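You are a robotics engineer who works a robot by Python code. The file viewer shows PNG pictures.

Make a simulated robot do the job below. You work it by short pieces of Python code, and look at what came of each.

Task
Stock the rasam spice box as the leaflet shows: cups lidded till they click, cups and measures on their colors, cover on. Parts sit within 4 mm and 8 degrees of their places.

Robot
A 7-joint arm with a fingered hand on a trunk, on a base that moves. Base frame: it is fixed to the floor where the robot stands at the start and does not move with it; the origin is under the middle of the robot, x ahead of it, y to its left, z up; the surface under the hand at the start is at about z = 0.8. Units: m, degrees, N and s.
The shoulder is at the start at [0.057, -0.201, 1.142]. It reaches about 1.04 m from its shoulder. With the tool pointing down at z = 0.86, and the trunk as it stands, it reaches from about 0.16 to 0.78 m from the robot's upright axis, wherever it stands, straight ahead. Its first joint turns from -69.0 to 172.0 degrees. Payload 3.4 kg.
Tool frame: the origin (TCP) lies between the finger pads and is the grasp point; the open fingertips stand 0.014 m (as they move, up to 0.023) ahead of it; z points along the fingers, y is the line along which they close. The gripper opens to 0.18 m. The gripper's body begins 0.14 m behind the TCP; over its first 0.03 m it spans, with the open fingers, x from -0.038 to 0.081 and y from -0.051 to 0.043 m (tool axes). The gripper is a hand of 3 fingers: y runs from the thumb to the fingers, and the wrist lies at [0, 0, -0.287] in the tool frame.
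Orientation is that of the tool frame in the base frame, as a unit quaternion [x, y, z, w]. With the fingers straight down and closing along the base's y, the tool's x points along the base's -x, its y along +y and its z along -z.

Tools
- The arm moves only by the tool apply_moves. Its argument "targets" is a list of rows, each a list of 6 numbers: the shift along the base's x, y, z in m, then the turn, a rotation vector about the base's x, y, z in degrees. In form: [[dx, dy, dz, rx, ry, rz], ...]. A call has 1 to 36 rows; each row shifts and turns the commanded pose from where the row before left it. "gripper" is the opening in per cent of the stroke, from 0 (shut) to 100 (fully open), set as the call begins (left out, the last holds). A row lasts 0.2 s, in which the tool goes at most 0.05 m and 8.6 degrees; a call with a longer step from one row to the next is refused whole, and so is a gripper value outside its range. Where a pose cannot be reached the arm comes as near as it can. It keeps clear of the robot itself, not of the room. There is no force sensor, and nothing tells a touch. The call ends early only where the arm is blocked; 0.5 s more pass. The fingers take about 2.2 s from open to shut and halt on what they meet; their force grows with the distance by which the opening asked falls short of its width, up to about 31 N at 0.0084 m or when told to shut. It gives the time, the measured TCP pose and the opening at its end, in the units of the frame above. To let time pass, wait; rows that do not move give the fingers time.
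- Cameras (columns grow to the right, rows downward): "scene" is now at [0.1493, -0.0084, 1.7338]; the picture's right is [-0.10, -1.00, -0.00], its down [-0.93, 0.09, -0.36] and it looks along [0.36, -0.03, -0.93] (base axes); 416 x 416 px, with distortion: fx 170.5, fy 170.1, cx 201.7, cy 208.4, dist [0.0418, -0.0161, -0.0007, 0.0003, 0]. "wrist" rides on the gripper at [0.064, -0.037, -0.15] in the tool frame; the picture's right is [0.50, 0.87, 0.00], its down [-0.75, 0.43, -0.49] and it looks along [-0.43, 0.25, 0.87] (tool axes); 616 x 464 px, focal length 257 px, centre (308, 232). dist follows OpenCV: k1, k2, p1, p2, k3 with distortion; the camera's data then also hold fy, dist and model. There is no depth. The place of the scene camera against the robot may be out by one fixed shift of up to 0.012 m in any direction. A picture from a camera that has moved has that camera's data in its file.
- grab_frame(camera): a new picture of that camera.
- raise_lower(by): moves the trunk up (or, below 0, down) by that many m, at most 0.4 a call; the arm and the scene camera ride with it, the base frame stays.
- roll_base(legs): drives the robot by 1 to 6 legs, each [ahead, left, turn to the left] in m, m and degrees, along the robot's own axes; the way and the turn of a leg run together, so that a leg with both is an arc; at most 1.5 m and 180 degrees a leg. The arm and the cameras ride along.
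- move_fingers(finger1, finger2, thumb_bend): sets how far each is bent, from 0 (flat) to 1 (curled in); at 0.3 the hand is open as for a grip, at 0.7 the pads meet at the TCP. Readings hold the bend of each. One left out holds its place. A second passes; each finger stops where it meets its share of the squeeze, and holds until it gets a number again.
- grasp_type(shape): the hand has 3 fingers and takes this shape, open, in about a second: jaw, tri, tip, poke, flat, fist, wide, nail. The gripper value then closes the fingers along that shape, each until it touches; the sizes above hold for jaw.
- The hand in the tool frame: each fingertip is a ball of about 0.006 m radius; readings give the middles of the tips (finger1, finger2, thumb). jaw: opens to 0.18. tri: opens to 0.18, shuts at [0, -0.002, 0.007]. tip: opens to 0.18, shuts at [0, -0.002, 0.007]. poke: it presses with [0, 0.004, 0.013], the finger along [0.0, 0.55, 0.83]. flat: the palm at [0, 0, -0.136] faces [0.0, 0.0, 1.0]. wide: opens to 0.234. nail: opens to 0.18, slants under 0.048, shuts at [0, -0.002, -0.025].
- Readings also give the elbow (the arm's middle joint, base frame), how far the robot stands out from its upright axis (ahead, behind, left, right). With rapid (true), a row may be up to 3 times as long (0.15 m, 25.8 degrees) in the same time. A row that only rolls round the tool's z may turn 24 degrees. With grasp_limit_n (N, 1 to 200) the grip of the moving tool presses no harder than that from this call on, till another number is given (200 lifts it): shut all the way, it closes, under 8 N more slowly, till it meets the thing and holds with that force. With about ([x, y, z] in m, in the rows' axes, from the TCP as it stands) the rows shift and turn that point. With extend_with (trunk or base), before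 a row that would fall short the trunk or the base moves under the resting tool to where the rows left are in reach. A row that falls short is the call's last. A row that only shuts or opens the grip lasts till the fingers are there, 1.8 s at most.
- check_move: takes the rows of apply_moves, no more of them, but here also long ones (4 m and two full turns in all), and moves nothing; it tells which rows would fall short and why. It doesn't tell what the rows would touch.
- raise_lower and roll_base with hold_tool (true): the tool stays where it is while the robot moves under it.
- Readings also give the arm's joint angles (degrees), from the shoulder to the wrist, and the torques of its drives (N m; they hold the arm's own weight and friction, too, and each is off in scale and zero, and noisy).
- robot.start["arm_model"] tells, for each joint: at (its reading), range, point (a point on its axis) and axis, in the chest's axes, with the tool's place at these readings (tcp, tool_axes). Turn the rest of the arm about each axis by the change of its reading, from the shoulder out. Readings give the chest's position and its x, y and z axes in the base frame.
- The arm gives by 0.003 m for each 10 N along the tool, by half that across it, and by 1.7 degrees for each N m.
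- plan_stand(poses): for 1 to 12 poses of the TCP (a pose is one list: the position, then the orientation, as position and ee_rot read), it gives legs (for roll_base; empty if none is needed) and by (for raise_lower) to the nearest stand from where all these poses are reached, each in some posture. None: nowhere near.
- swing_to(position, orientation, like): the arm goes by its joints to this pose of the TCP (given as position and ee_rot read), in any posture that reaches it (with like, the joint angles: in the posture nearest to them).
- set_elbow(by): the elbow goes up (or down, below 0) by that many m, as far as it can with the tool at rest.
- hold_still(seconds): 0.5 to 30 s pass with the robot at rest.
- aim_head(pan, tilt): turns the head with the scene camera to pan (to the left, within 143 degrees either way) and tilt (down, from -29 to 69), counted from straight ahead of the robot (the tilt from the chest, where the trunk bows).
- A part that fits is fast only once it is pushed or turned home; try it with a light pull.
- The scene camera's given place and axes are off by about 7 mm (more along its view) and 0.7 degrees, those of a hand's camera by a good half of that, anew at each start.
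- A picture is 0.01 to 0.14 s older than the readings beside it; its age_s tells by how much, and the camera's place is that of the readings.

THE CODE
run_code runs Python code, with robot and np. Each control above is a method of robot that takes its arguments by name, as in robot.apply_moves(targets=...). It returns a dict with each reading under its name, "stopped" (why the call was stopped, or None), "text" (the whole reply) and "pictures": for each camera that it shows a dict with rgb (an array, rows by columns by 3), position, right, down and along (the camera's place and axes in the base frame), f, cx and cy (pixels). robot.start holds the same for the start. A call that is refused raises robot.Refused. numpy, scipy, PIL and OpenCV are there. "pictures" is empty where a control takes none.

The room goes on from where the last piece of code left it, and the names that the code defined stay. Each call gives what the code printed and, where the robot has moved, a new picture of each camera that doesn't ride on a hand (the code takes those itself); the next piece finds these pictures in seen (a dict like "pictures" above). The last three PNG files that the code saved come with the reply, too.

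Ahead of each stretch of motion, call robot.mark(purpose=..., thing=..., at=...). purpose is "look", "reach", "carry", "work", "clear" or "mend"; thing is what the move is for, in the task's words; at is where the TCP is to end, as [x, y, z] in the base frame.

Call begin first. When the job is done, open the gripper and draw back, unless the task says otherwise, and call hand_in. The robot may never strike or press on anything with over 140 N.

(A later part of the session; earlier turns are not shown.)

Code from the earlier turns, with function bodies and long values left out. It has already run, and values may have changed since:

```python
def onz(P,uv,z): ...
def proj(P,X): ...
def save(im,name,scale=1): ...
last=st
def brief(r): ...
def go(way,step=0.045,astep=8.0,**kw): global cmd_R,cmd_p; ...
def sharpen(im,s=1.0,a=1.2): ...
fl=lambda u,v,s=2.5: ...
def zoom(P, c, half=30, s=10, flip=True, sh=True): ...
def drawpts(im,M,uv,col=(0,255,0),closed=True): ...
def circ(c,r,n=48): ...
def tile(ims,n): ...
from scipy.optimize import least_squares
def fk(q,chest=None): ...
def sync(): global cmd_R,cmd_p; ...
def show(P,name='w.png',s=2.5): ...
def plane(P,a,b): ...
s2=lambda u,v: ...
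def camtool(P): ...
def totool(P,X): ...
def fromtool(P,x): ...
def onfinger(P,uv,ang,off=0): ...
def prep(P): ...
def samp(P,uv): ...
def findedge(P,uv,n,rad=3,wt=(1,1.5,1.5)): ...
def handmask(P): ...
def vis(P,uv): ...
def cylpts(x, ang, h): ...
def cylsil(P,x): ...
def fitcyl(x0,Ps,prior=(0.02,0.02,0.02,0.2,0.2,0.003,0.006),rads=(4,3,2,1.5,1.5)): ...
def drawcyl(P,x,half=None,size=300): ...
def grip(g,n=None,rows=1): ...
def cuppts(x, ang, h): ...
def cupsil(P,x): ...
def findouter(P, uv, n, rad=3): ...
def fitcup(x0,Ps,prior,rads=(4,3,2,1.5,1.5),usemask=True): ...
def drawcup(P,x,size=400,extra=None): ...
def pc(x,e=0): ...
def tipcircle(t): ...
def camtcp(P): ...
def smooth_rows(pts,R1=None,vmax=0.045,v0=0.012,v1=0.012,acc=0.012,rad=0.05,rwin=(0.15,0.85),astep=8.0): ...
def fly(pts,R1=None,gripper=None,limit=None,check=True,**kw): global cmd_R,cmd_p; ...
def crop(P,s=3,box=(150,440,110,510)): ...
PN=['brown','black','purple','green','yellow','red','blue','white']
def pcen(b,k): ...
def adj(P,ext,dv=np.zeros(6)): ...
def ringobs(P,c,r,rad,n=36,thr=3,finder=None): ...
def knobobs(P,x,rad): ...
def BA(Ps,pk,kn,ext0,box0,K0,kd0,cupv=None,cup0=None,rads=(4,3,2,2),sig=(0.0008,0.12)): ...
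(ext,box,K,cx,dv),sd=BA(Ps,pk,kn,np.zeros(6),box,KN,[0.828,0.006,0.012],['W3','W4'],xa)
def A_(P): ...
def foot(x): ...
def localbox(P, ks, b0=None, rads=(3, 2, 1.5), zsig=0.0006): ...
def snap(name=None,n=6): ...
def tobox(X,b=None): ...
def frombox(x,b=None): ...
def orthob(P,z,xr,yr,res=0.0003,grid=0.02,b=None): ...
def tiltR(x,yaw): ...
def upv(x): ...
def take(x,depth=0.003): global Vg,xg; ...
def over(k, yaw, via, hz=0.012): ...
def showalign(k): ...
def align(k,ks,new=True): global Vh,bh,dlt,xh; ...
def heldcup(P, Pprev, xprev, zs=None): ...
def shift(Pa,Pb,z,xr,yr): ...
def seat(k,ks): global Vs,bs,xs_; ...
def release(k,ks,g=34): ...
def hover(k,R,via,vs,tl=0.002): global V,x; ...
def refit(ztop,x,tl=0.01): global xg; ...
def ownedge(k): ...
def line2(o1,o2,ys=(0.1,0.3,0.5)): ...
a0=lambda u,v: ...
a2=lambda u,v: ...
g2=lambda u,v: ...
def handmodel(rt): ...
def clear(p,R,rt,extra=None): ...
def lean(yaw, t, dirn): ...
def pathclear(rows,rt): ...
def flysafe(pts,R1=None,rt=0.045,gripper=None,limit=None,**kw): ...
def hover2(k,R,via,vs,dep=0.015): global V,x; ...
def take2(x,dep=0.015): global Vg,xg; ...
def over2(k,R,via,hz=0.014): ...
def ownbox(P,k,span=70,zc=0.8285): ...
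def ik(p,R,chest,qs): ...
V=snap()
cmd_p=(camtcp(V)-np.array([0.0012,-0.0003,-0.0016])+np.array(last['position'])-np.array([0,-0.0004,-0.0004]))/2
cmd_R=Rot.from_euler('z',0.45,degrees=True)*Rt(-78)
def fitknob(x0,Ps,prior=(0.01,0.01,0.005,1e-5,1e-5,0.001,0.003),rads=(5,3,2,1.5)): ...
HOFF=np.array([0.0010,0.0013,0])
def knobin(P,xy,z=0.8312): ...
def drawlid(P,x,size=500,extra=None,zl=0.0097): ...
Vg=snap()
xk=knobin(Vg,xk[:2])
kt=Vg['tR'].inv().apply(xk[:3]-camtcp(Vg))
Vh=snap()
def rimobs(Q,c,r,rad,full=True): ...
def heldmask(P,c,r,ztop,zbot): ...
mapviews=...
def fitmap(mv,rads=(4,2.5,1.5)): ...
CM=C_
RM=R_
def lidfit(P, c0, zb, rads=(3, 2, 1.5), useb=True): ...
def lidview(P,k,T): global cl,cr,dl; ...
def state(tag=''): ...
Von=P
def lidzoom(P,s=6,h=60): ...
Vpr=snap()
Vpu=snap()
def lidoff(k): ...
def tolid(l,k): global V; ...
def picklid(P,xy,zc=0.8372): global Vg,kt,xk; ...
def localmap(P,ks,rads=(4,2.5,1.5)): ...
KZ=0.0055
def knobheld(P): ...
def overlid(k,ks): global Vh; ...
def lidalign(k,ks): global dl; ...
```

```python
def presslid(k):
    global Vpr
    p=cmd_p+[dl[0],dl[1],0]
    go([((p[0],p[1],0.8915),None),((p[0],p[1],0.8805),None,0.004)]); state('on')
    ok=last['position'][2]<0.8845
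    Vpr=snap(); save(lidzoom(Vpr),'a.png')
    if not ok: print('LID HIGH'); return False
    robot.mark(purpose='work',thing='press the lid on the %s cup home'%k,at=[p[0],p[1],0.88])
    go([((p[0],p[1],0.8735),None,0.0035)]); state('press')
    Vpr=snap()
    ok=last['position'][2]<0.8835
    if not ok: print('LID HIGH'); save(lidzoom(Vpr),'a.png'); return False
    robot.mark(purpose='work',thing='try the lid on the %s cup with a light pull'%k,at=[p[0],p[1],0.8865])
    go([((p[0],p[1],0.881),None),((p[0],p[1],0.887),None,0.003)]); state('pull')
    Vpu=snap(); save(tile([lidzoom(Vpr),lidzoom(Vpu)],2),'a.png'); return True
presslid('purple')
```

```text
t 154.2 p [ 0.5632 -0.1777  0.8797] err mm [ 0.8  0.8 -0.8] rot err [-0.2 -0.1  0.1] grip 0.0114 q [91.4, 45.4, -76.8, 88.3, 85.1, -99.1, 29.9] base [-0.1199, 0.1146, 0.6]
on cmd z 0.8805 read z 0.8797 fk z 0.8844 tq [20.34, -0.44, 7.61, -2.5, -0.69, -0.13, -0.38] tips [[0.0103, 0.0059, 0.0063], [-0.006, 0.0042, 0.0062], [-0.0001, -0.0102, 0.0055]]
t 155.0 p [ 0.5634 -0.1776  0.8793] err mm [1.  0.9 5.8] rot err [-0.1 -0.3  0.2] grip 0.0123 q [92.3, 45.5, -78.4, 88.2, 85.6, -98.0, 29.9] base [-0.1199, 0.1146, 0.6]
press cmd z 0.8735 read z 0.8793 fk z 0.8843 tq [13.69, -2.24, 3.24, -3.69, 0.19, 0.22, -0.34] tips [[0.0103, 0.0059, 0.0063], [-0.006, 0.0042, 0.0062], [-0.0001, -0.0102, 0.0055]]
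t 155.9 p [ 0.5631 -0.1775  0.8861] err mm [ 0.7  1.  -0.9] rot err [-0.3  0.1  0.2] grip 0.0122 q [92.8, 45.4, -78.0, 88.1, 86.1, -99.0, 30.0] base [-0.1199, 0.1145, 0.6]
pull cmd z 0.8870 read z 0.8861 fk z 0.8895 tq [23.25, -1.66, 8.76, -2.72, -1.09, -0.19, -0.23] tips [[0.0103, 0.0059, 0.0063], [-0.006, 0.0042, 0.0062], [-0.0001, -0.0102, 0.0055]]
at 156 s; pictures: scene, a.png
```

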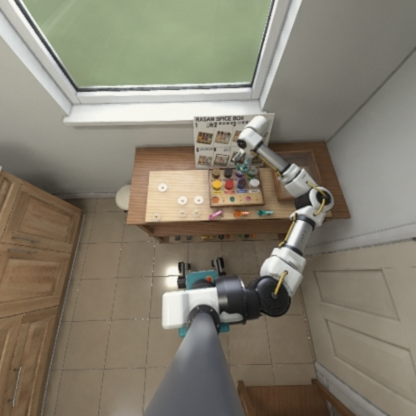

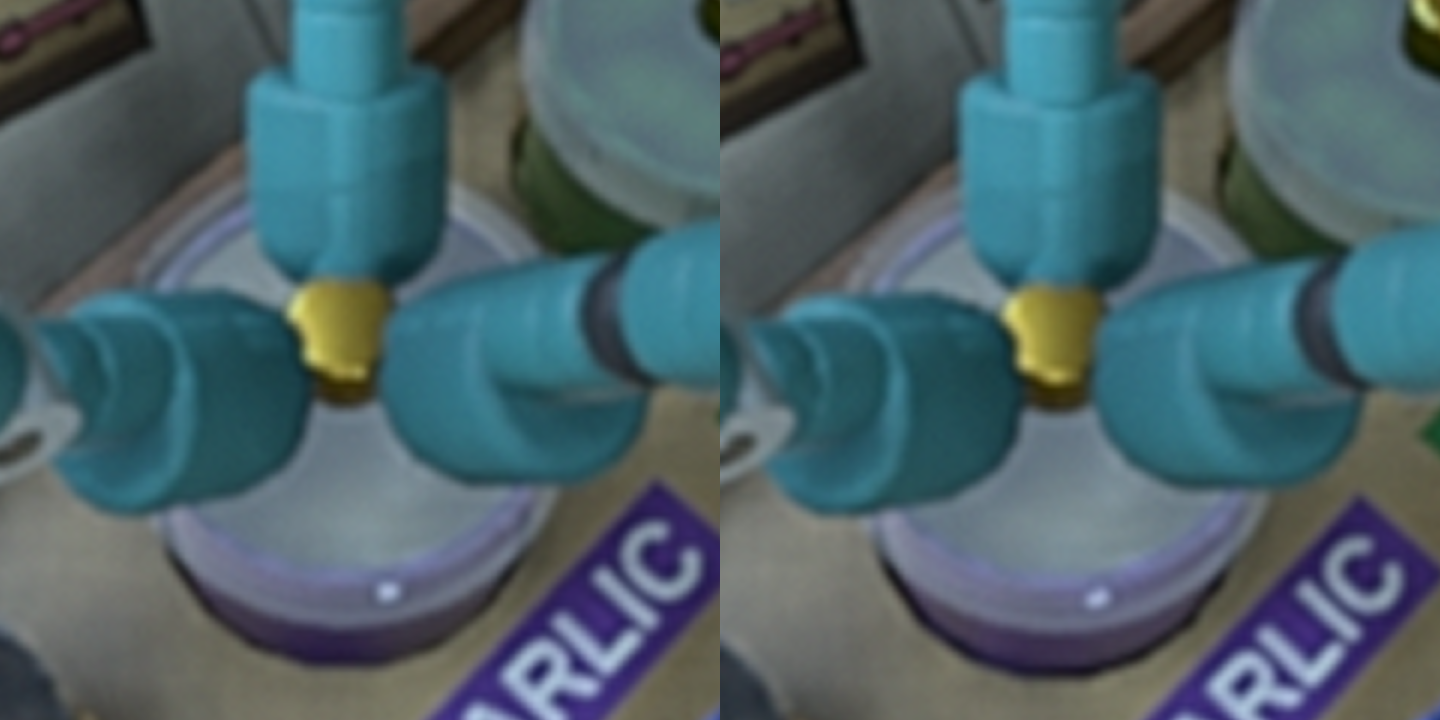

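```python
def lidoff(k):
    go([((cmd_p[0],cmd_p[1],0.8818),None,0.004)])
    robot.mark(purpose='clear',thing='lid on the %s cup'%k,at=(cmd_p+[0,0,0.03]).tolist())
    grip(17)
mapviews.append((Vh,['black','brown','blue','red','white']))
C_,R_,T_=fitmap(mapviews)
for k in PN: print(k,C_[k],round(R_[k],4),((C_[k]-pcen(box,k))[:2]*1000).round(1))
CM=C_; RM=R_
def nextlid(kprev,l,k,ks):
    lidoff(kprev); tolid(l,k); picklid(V,K[l],0.8376)
    assert 0.007<last['grip_width']<0.0135
    overlid(k,ks)
nextlid('purple','l3','black',['brown','red','yellow','blue'])
```

```text
[('green', 0.48), ('green', 0.42), ('black', 0.53), ('purple', 0.45), ('white', 0.32), ('brown', 0.38), ('green', 0.64), ('white', 0.4), ('blue', 0.65), ('black', 0.59), ('green', 0.53), ('white', 0.42), ('blue', 0.72), ('red', 0.59), ('brown', 0.61), ('green', 0.59), ('white', 0.38), ('blue', 0.68), ('red', 0.54), ('brown', 0.54), ('yellow', 0.4), ('brown', 0.59), ('black', 0.45), ('yellow', 0.4), ('brown', 0.63), ('black', 0.46), ('yellow', 0.49), ('purple', 0.55), ('white', 0.44), ('blue', 0.29), ('black', 0.37), ('black', 0.61), ('brown', 0.54), ('blue', 0.4), ('red', 0.53), ('white', 0.41)]
brown [ 0.5716 -0.0302  0.8628] 0.0253 [ 0.8 -0.3]
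black [ 0.5677 -0.1019  0.8628] 0.0251 [ 0.7 -0.3]
purple [ 0.5643 -0.174   0.8628] 0.0255 [ 1.2 -0.8]
green [ 0.5578 -0.2436  0.8628] 0.0255 [-1.4  1.2]
yellow [ 0.4919 -0.026   0.8628] 0.0255 [ 0.9 -0.3]
red [ 0.4858 -0.0957  0.8628] 0.0252 [-1.4  1.6]
blue [ 0.4839 -0.1687  0.8628] 0.0252 [0.6 0.2]
white [ 0.4806 -0.2395  0.8628] 0.0256 [1.1 1.1]
t 156.8 p [ 0.5632 -0.1772  0.8811] err mm [ 0.8  1.3 -0.7] rot err [-0.3  0.1  0.2] grip 0.0122 q [92.4, 45.4, -78.1, 88.2, 85.8, -98.6, 30.0] base [-0.1199, 0.1146, 0.6]
t 158.0 p [ 0.5631 -0.1774  0.8812] err mm [ 0.7  1.1 -0.6] rot err [-0.4  0.   0.2] grip 0.0316 q [92.4, 45.4, -78.1, 88.1, 85.8, -98.6, 30.0] base [-0.1199, 0.1146, 0.6]
tips [[0.019, 0.0112, 0.0072], [-0.017, 0.0106, 0.0071], [-0.0001, -0.0211, 0.0073]]
t 161.5 p [0.5191 0.2931 0.8618] err mm [ 1.1 -1.5 -0.2] rot err [-0.3  0.1  0.2] grip 0.0301 q [93.3, -5.9, -82.6, 67.1, 83.1, -96.0, 60.3] base [-0.1199, 0.1145, 0.6]
[0.5214 0.2969 0.8312] [-0.  0.] [0.0059 0.0095] 0.18
goal [0.5175 0.2949 0.8376] corr mm [-0.5061  0.3167]
t 162.7 p [0.519  0.2968 0.8393] err mm [1.5 1.9 1.7] rot err [-0.4  0.   0.2] grip 0.0301 q [91.3, -5.9, -83.6, 67.1, 81.6, -94.5, 60.3] base [-0.1199, 0.1146, 0.6]
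t 163.5 p [0.5178 0.2955 0.8398] err mm [0.3 0.6 2.2] rot err [-0.3  0.1  0.2] grip 0.0066 q [91.3, -5.9, -83.5, 67.2, 81.7, -94.5, 60.3] base [-0.1199, 0.1146, 0.6]
tips [[0.0122, 0.0073, 0.0072], [-0.01, 0.007, 0.0083], [0.0003, -0.0099, 0.0078]]
(array([0.0012, 0.0022]), np.float64(0.012147914491516114))
Traceback (most recent call last):
  File "code72", line 14, in <module>
    nextlid('purple','l3','black',['brown','red','yellow','blue'])
    ~~~~~~~^^^^^^^^^^^^^^^^^^^^^^^^^^^^^^^^^^^^^^^^^^^^^^^^^^^^^^^
  File "code72", line 12, in nextlid
    assert 0.007<last['grip_width']<0.0135
           ^^^^^^^^^^^^^^^^^^^^^^^^^^^^^^^
AssertionError
at 164 s; pictures: scene, g.png
```

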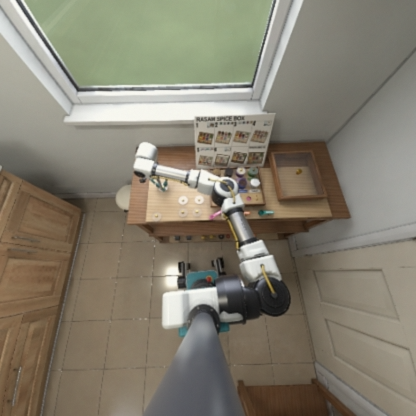

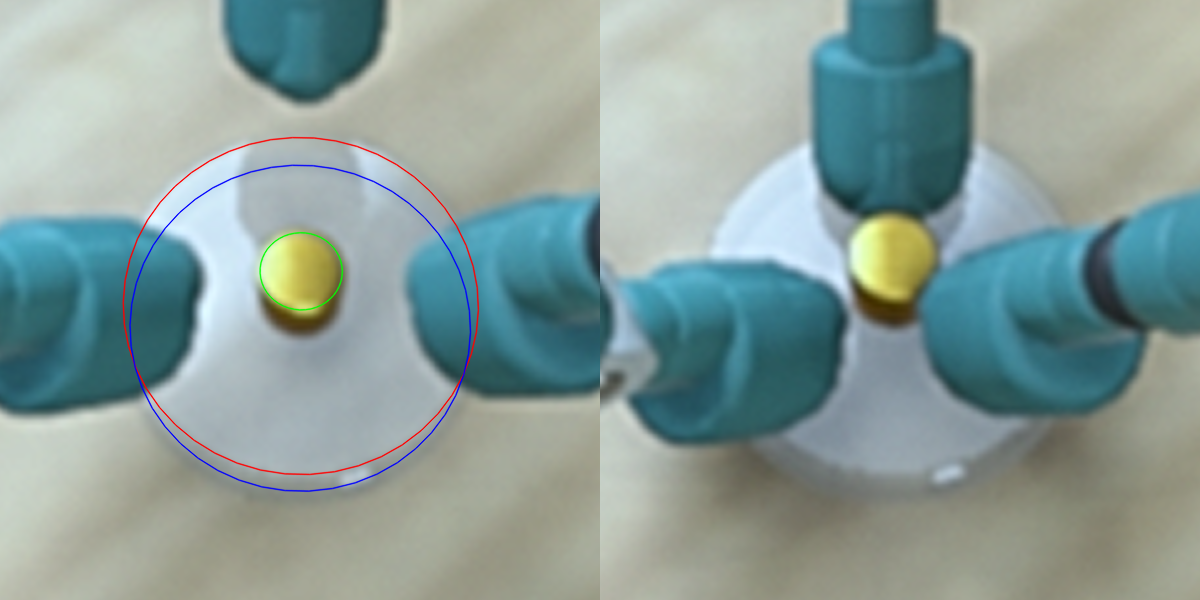

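```python
r=go([(cmd_p+[0,0,0.0013],None),(cmd_p+[0,0,0.0013],None)],gripper=0); print(r['fingertips'],tipcircle(r['fingertips']))
Vg=snap(); save(lidzoom(Vg),'g.png')
```

```text
t 164.4 p [0.5181 0.2954 0.8402] err mm [0.6 0.5 1.3] rot err [-0.3  0.1  0.2] grip 0.0072 q [91.4, -6.0, -83.5, 67.0, 81.7, -94.6, 60.3] base [-0.12, 0.1145, 0.6]
[[0.0089, 0.0055, 0.0074], [-0.0095, 0.0053, 0.0065], [0.0001, -0.008, 0.0067]] (array([-0.0003,  0.0019]), np.float64(0.009860389734499073))
at 164 s; pictures: scene, g.png
```

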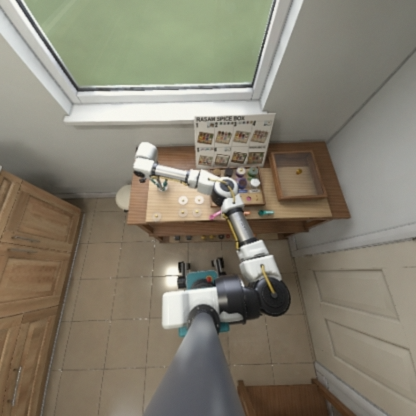

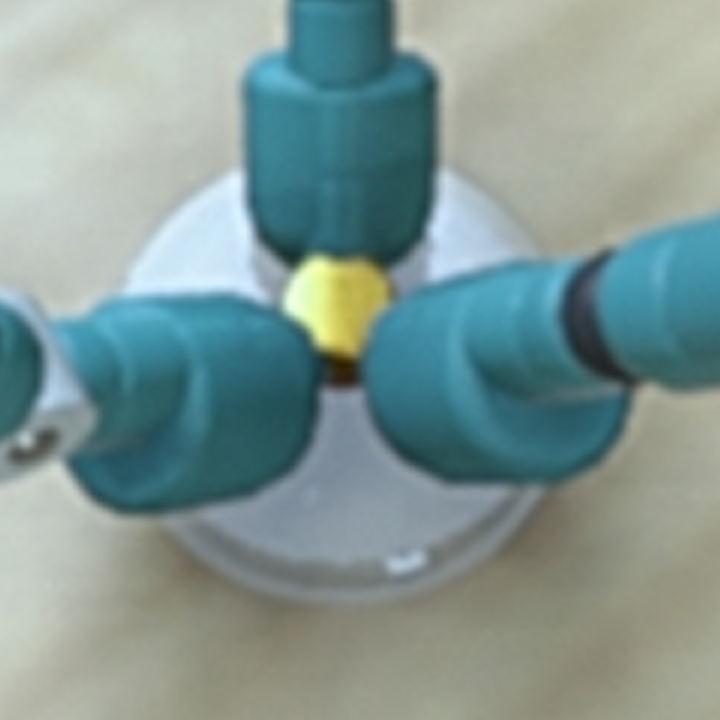

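```python
overlid('black',['brown','red','yellow','blue'])
```

```text
t 167.9 p [ 0.5671 -0.1041  0.8942] err mm [ 2.1 -0.4 -1.8] rot err [-0.3  0.1  0.2] grip 0.0072 q [93.3, 38.7, -77.6, 88.4, 86.2, -100.2, 37.0] base [-0.1199, 0.1146, 0.6]
[[0.008, 0.0049, 0.0076], [-0.0095, 0.0053, 0.0065], [0.0001, -0.008, 0.0067]]
map shift [-0.1  0.2 -0.8] res 0.6 [('brown', 28), ('red', 46), ('yellow', 26), ('blue', 11)]
knob by tips [ 0.57   -0.1027] by picture [ 0.5703 -0.1023] res 0.19
rim-lid mm [-2.7047  0.7024 -6.0853]
at 168 s; pictures: scene, a.png, w.png
```

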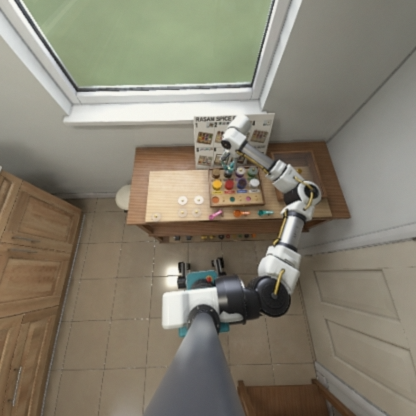

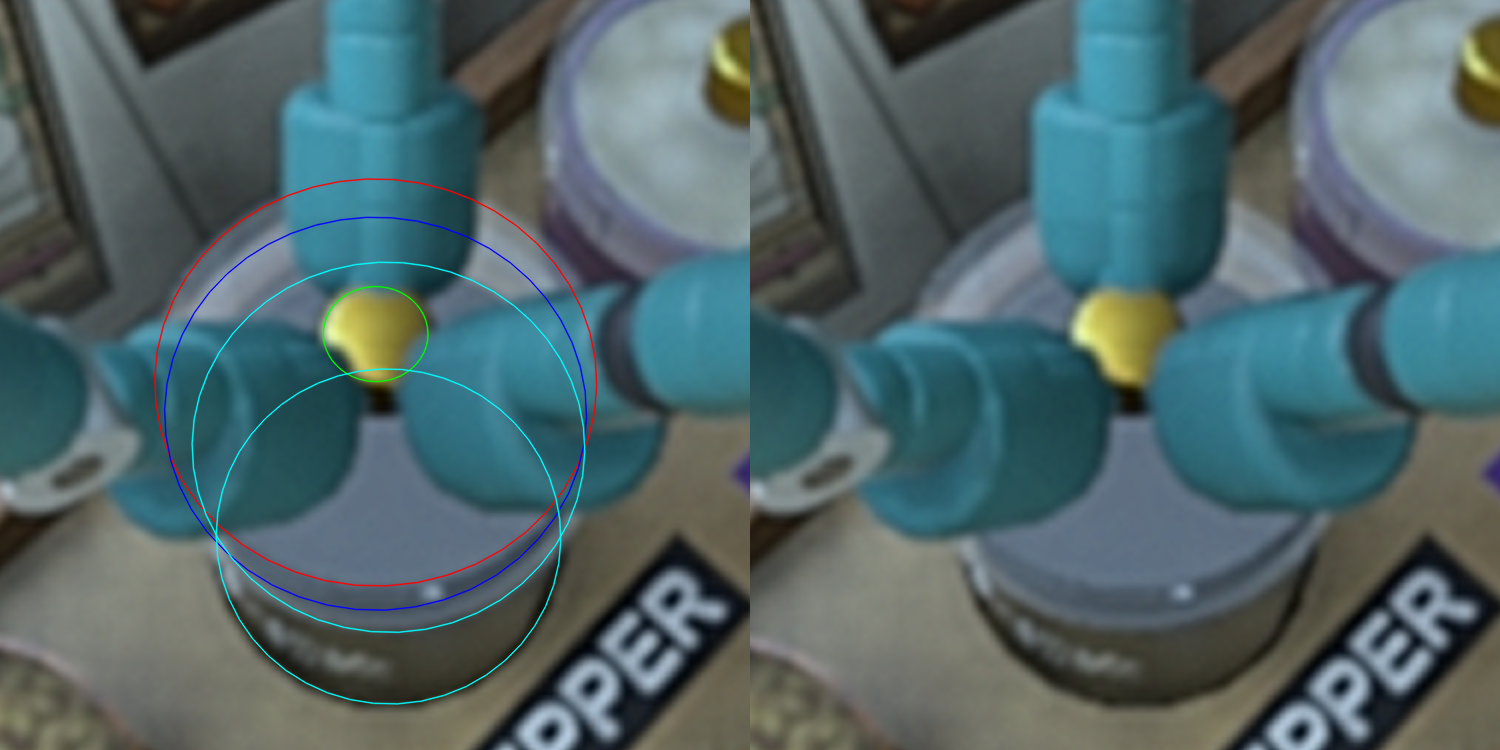

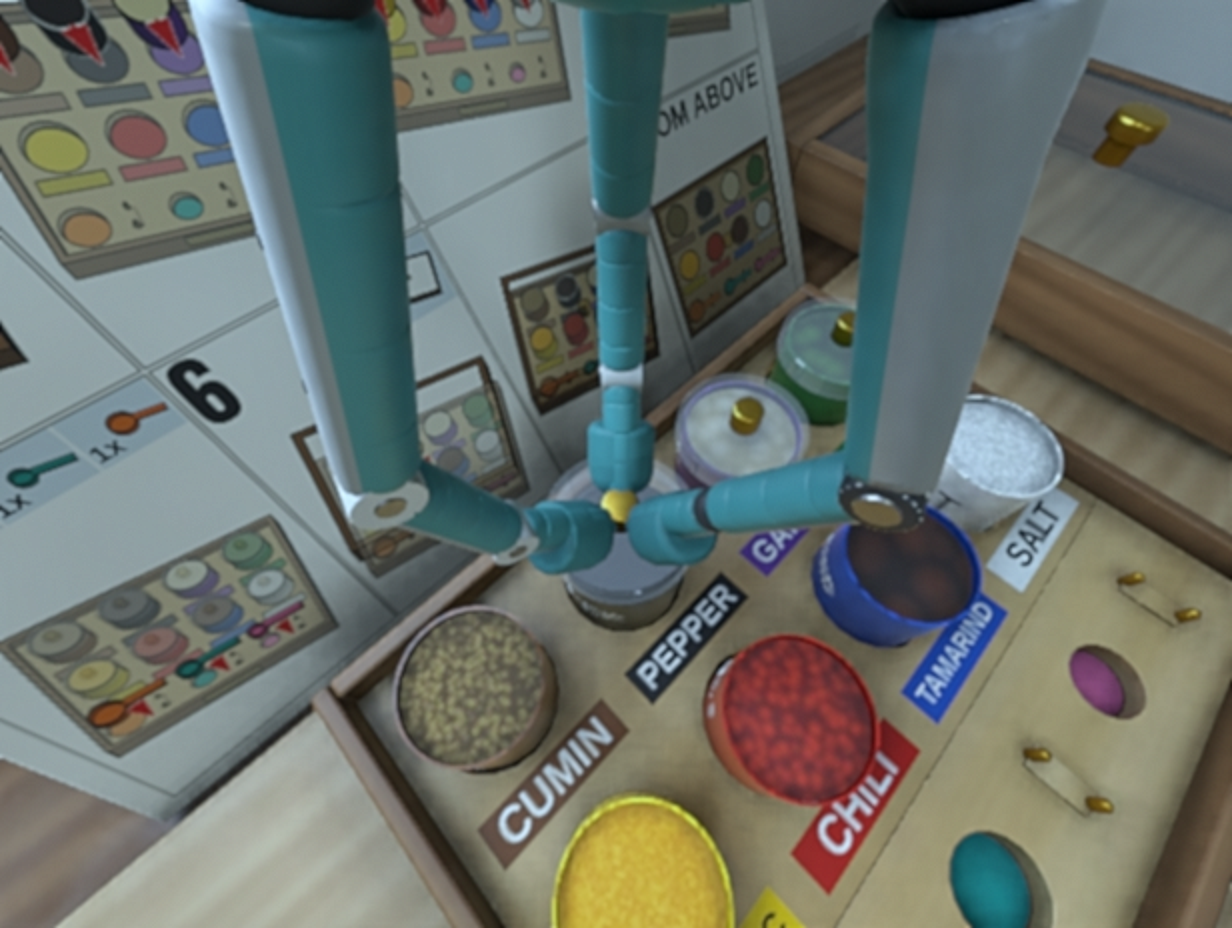

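```python
Vl3=Vh
dl[:2]=[-0.0025,0.0006]
presslid('black')
```

```text
t 169.1 p [ 0.563  -0.1014  0.8818] err mm [0.5 1.7 1.3] rot err [-0.4  0.   0.2] grip 0.0075 q [92.1, 39.2, -77.8, 89.6, 85.5, -99.2, 37.5] base [-0.1199, 0.1146, 0.6]
on cmd z 0.8805 read z 0.8818 fk z 0.8851 tq [20.98, -1.69, 7.04, -2.57, -0.88, 0.02, -0.37] tips [[0.0087, 0.0067, 0.0067], [-0.0106, 0.0048, 0.007], [0.0001, -0.008, 0.0067]]
t 169.7 p [ 0.5646 -0.1027  0.8803] err mm [2.1 0.4 6.8] rot err [-0.3 -0.4  0.2] grip 0.0079 q [91.9, 39.2, -77.8, 89.7, 85.0, -98.9, 37.5] base [-0.1198, 0.1146, 0.6]
press cmd z 0.8735 read z 0.8803 fk z 0.8837 tq [14.98, -1.48, 3.39, -3.71, -0.03, -0.13, -0.36] tips [[0.008, 0.0058, 0.0071], [-0.0094, 0.0052, 0.0069], [0.0001, -0.008, 0.0067]]
t 170.9 p [ 0.564  -0.1039  0.8864] err mm [ 1.5 -0.8 -0.6] rot err [-0.3  0.1  0.2] grip 0.0079 q [92.3, 39.3, -77.4, 89.6, 85.7, -99.8, 37.5] base [-0.1199, 0.1145, 0.6]
pull cmd z 0.8870 read z 0.8864 fk z 0.8900 tq [23.14, -1.84, 9.17, -3.09, -0.92, -0.18, -0.31] tips [[0.0105, 0.0032, 0.0065], [-0.0074, 0.008, 0.007], [0.0001, -0.008, 0.0067]]
at 171 s; pictures: scene, a.png
```

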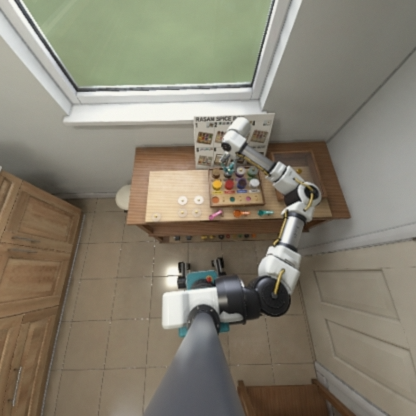

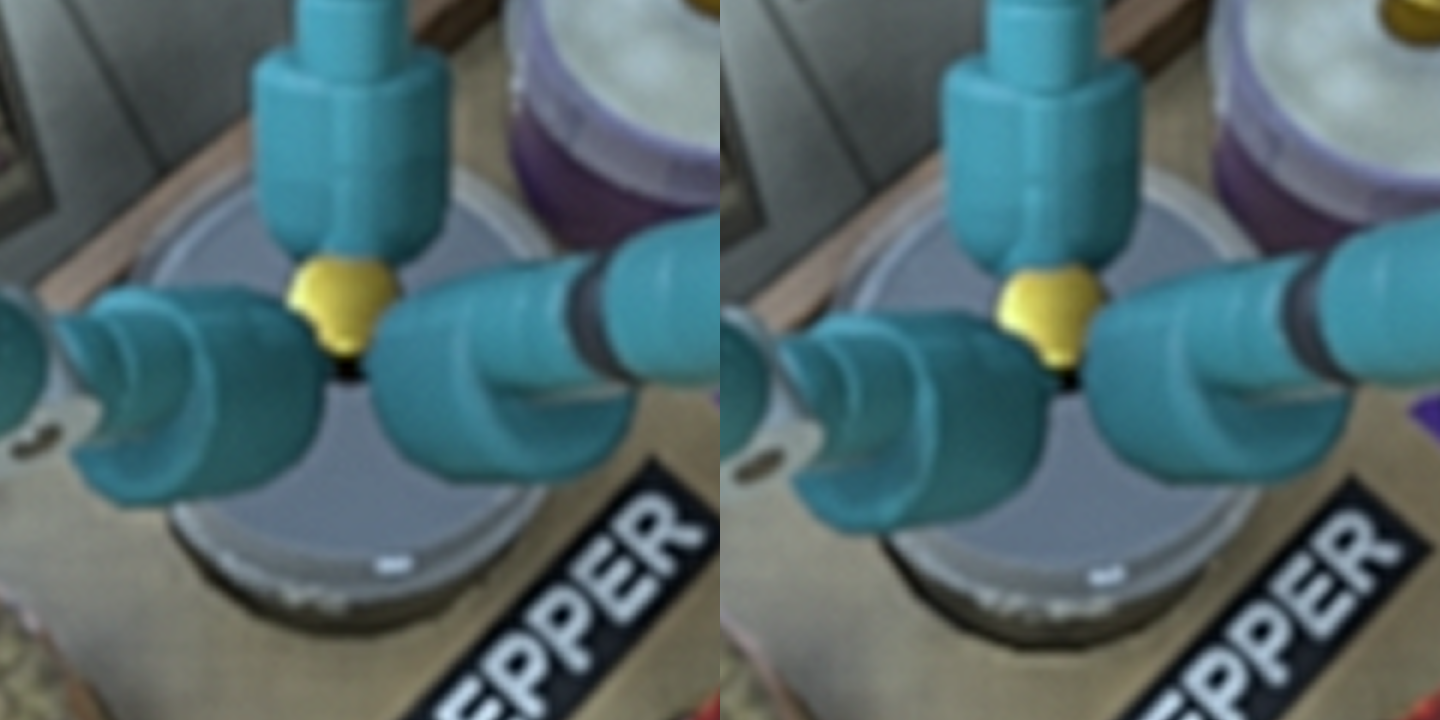

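```python
def nextlid(kprev,l,k,ks):
    global Vg
    lidoff(kprev); tolid(l,k); picklid(V,K[l],0.8386)
    if tipcircle(last['fingertips'])[1]>0.0112:
        r=go([(cmd_p+[0,0,0.0012],None),(cmd_p+[0,0,0.0012],None)],gripper=0); print(r['fingertips'],tipcircle(r['fingertips']))
        Vg=snap(); save(lidzoom(Vg),'g.png')
    assert 0.0085<tipcircle(last['fingertips'])[1]<0.0112
    overlid(k,ks)
nextlid('black','l5','brown',['yellow','red'])
```

```text
t 171.7 p [ 0.5631 -0.1043  0.8818] err mm [ 0.6 -1.2  0. ] rot err [-0.4  0.   0.2] grip 0.0071 q [91.9, 39.3, -77.4, 89.8, 85.4, -99.5, 37.6] base [-0.1199, 0.1146, 0.6]
t 173.6 p [ 0.5633 -0.1022  0.8817] err mm [ 0.8  0.9 -0.1] rot err [-0.3  0.2  0.2] grip 0.0245 q [91.9, 39.3, -77.5, 89.7, 85.4, -99.4, 37.5] base [-0.12, 0.1145, 0.6]
tips [[0.0091, 0.0051, 0.0039], [-0.0108, 0.0061, 0.0042], [0.0, -0.0104, 0.0044]]
t 176.2 p [0.4188 0.0861 0.8616] err mm [ 2.1 -1.  -0.4] rot err [-0.4  0.   0.2] grip 0.03 q [89.9, 30.3, -80.0, 115.8, 86.8, -98.8, 72.6] base [-0.1199, 0.1145, 0.6]
[0.4194 0.0883 0.8312] [-0.  0.] [0.0059 0.0095] 0.19
goal [0.4155 0.088  0.8386] corr mm [-1.1933  0.879 ]
t 177.3 p [0.4174 0.0882 0.8386] err mm [1.9 0.2 0. ] rot err [-0.3  0.1  0.2] grip 0.03 q [87.8, 30.2, -81.4, 115.8, 84.2, -97.4, 72.5] base [-0.1199, 0.1146, 0.6]
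t 178.9 p [0.4174 0.0882 0.8386] err mm [1.9 0.2 0. ] rot err [-0.4  0.   0.2] grip 0.0095 q [87.8, 30.3, -81.4, 115.9, 84.1, -97.4, 72.6] base [-0.1199, 0.1146, 0.6]
tips [[0.0076, 0.0039, 0.0071], [-0.008, 0.0055, 0.0069], [0.0008, -0.01, 0.0058]]
(array([-0.0007, -0.0006]), np.float64(0.009496748728451396))
t 181.4 p [ 0.5729 -0.0303  0.8948] err mm [ 2.6  1.1 -1.2] rot err [-0.3  0.2  0.2] grip 0.0094 q [96.0, 31.5, -81.5, 86.4, 88.1, -98.2, 42.6] base [-0.1199, 0.1146, 0.6]
[[0.0076, 0.0039, 0.0071], [-0.0093, 0.0047, 0.0067], [0.0008, -0.01, 0.0058]]
map shift [-0.   0.4  0.3] res 0.37 [('yellow', 45), ('red', 12)]
knob by tips [ 0.573  -0.0306] by picture [ 0.5737 -0.03  ] res 0.13
rim-lid mm [-1.9073  0.4494 -6.77  ]
at 181 s; pictures: scene, g.png, a.png, w.png
```

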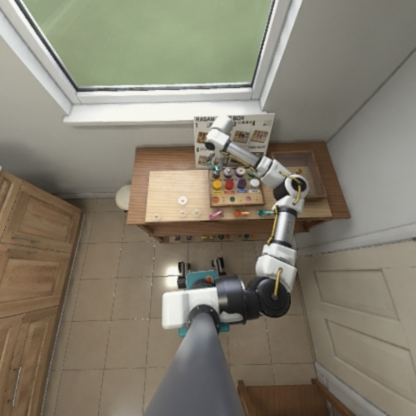

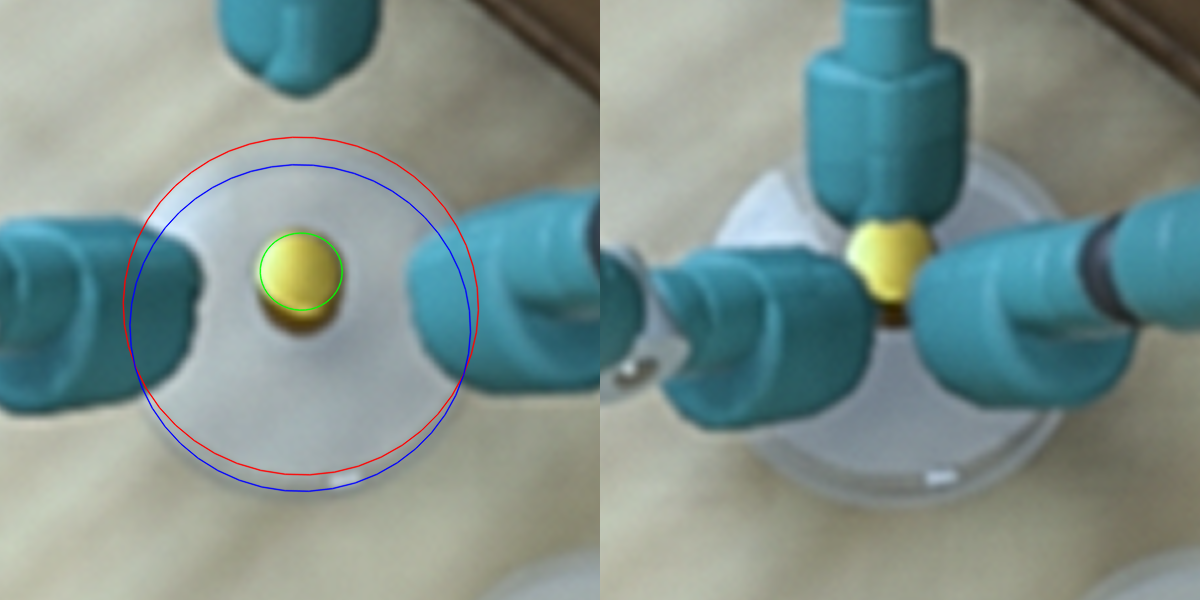

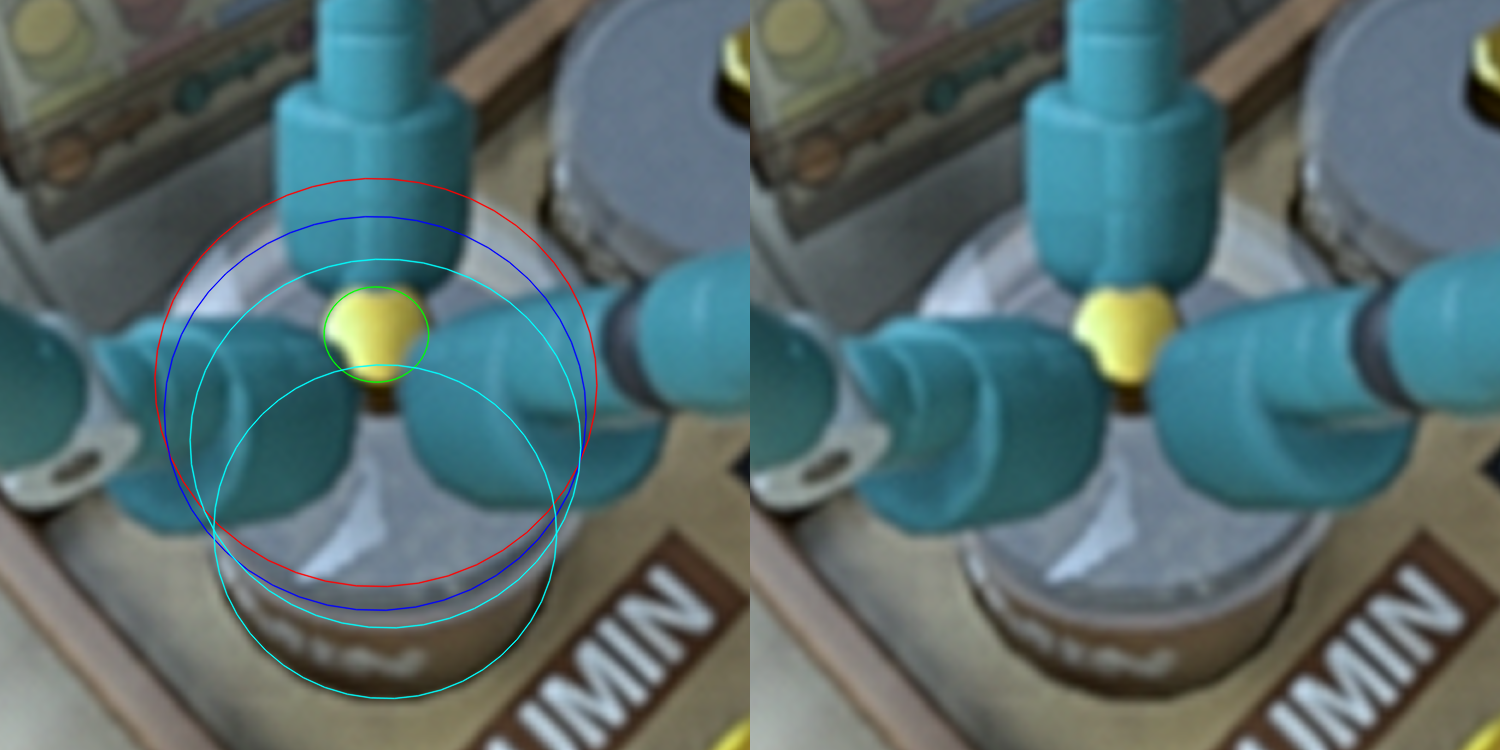

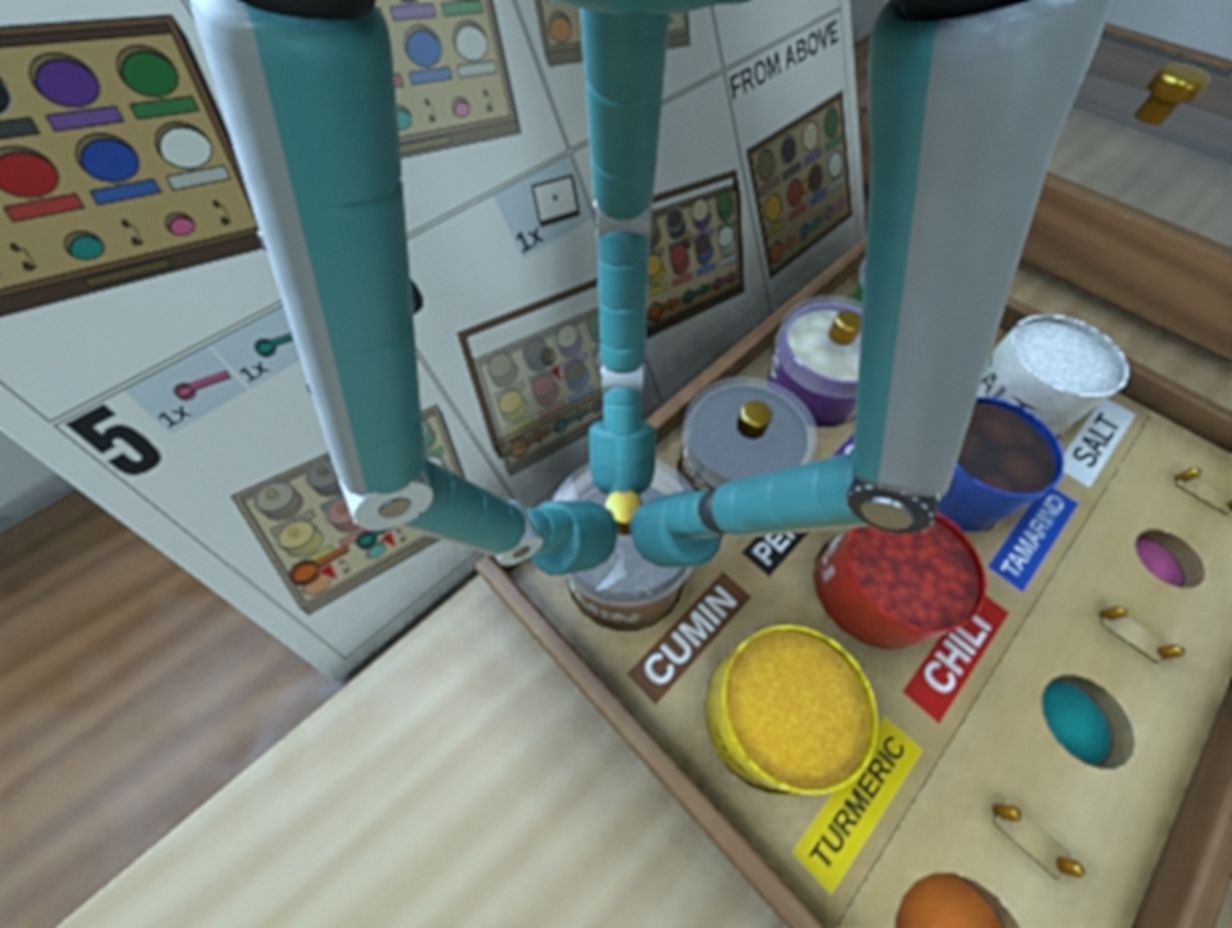

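```python
Vl4=Vh
presslid('brown')
```

```text
t 182.6 p [ 0.57   -0.0313  0.8817] err mm [ 1.6 -0.3  1.2] rot err [-0.4  0.   0.2] grip 0.0091 q [94.8, 31.9, -81.8, 87.3, 87.2, -97.1, 42.9] base [-0.1199, 0.1146, 0.6]
on cmd z 0.8805 read z 0.8817 fk z 0.8841 tq [21.51, -1.51, 6.67, -2.67, -0.99, 0.04, -0.2] tips [[0.0075, 0.005, 0.007], [-0.0093, 0.0047, 0.0067], [0.0008, -0.01, 0.0058]]
t 183.3 p [ 0.5702 -0.0305  0.8814] err mm [1.8 0.5 7.9] rot err [-0.2 -0.4  0.1] grip 0.0099 q [94.5, 31.9, -81.7, 87.1, 86.8, -96.8, 42.8] base [-0.1199, 0.1146, 0.6]
press cmd z 0.8735 read z 0.8814 fk z 0.8833 tq [15.68, -2.03, 3.57, -3.99, -0.33, 0.37, -0.36] tips [[0.0075, 0.005, 0.007], [-0.0089, 0.0043, 0.0065], [0.0008, -0.01, 0.0058]]
t 184.4 p [ 0.5703 -0.0321  0.886 ] err mm [ 1.9 -1.1 -1. ] rot err [-0.3 -0.   0.1] grip 0.0098 q [95.6, 32.0, -82.5, 87.1, 87.9, -97.0, 42.9] base [-0.1199, 0.1145, 0.6]
pull cmd z 0.8870 read z 0.8860 fk z 0.8893 tq [24.8, -0.96, 8.75, -3.32, -1.11, -0.25, -0.31] tips [[0.0078, 0.0029, 0.0075], [-0.0088, 0.0053, 0.0074], [0.0008, -0.01, 0.0058]]
at 184 s; pictures: scene, a.png
```

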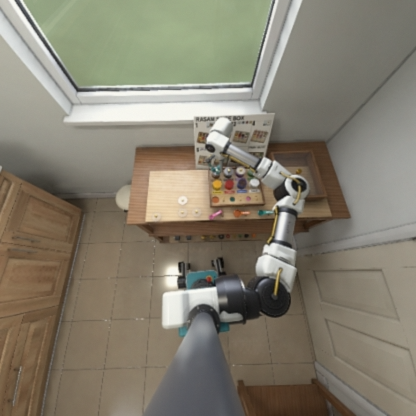

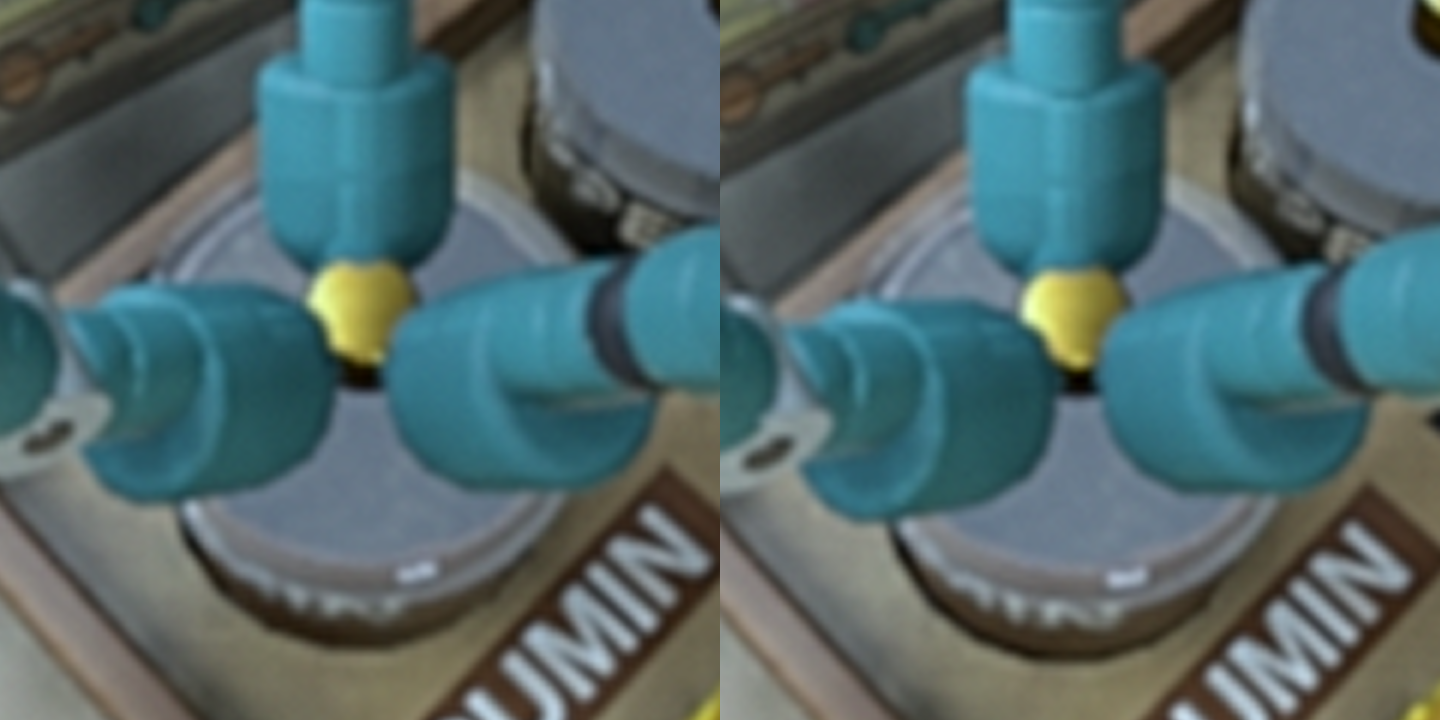

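```python
mapviews+= [(Vl3,['brown','red','yellow','white']),(Vl4,['yellow','red','blue','white'])]
C_,R_,T_=fitmap(mapviews)
for k in PN[4:]: print(k,C_[k],round(R_[k],4),((C_[k]-pcen(box,k))[:2]*1000).round(1))
CM=C_; RM=R_
def overlid(k,ks):
    global Vh
    t=np.r_[CM[k][:2]-cmd_R.apply(HOFF+np.r_[np.array(tipcircle(last['fingertips'])[0])*0.6,0])[:2]-[0.002,0.0005],0.896]
    robot.mark(purpose='carry',thing='lid for the %s cup'%k,at=[t[0],t[1],0.881])
    r=fly([(cmd_p[0],cmd_p[1],0.92),(t[0],t[1],0.92),t],v0=0.01,v1=0.007,rad=0.04); print(r['fingertips'])
    Vh=snap(); lidalign(k,ks)
nextlid('brown','l4','white',['blue','red','yellow'])
```

```text
[('green', 0.5), ('green', 0.42), ('black', 0.53), ('purple', 0.45), ('white', 0.32), ('brown', 0.38), ('green', 0.64), ('white', 0.41), ('blue', 0.69), ('black', 0.59), ('green', 0.54), ('white', 0.41), ('blue', 0.71), ('red', 0.58), ('brown', 0.6), ('green', 0.59), ('white', 0.38), ('blue', 0.7), ('red', 0.55), ('brown', 0.55), ('yellow', 0.38), ('brown', 0.59), ('black', 0.47), ('yellow', 0.43), ('brown', 0.64), ('black', 0.47), ('yellow', 0.49), ('purple', 0.55), ('white', 0.44), ('blue', 0.29), ('black', 0.38), ('black', 0.58), ('brown', 0.58), ('blue', 0.42), ('red', 0.45), ('white', 0.42), ('brown', 0.67), ('red', 0.43), ('yellow', 0.41), ('white', 0.51), ('yellow', 0.73), ('red', 0.29)]
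yellow [ 0.4918 -0.0259  0.8627] 0.0254 [ 0.9 -0.2]
red [ 0.4859 -0.0958  0.8627] 0.025 [-1.3  1.5]
blue [ 0.4839 -0.1687  0.8627] 0.0252 [0.6 0.2]
white [ 0.4806 -0.2395  0.8627] 0.0256 [1.1 1.1]
t 185.1 p [ 0.5697 -0.0316  0.8817] err mm [ 1.3 -0.6 -0.1] rot err [-0.3  0.1  0.1] grip 0.0098 q [95.2, 32.0, -82.6, 87.2, 87.7, -96.6, 42.9] base [-0.1199, 0.1146, 0.6]
t 186.3 p [ 0.5699 -0.0316  0.8815] err mm [ 1.5 -0.6 -0.3] rot err [-0.3 -0.   0.1] grip 0.0306 q [95.2, 31.9, -82.6, 87.1, 87.6, -96.6, 42.8] base [-0.1199, 0.1146, 0.6]
tips [[0.0189, 0.0096, 0.0066], [-0.018, 0.01, 0.0066], [-0.0003, -0.0211, 0.0069]]
t 188.8 p [0.4241 0.1805 0.8599] err mm [ 1.9 -0.4 -2.1] rot err [-0.3  0.1  0.1] grip 0.031 q [93.0, 17.2, -84.4, 106.0, 87.4, -95.7, 76.4] base [-0.1199, 0.1145, 0.6]
[0.4264 0.1812 0.8312] [-0.  0.] [0.006  0.0095] 0.17
goal [0.4212 0.1802 0.8386] corr mm [-0.9996 -0.6263]
t 190.1 p [0.4224 0.1817 0.8383] err mm [ 1.2  1.5 -0.3] rot err [-0.3  0.1  0.1] grip 0.031 q [91.2, 17.4, -85.8, 106.3, 85.1, -94.3, 76.4] base [-0.1199, 0.1146, 0.6]
t 191.6 p [0.4225 0.1816 0.8384] err mm [ 1.3  1.4 -0.2] rot err [-0.3 -0.   0.1] grip 0.0114 q [91.2, 17.4, -85.8, 106.3, 85.1, -94.3, 76.4] base [-0.1199, 0.1146, 0.6]
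tips [[0.0104, 0.007, 0.0062], [-0.0082, 0.0046, 0.0068], [0.0, -0.008, 0.0051]]
(array([0.0016, 0.002 ]), np.float64(0.010128545392581557))
t 195.2 p [ 0.4766 -0.2411  0.8936] err mm [ 0.   1.3 -2.4] rot err [-0.3  0.1  0.1] grip 0.0107 q [92.8, 61.5, -78.2, 105.5, 89.7, -98.7, 31.7] base [-0.1199, 0.1146, 0.6]
[[0.0102, 0.0054, 0.0056], [-0.0082, 0.0046, 0.0068], [0.0, -0.008, 0.0051]]
map shift [-1.2  0.8  0.5] res 0.27 [('blue', 44), ('red', 30)]
knob by tips [ 0.4788 -0.2371] by picture [ 0.4791 -0.2376] res 0.1
rim-lid mm [ 0.3721 -1.2813 -5.1547]
at 195 s; pictures: scene, g.png, a.png, w.png
```

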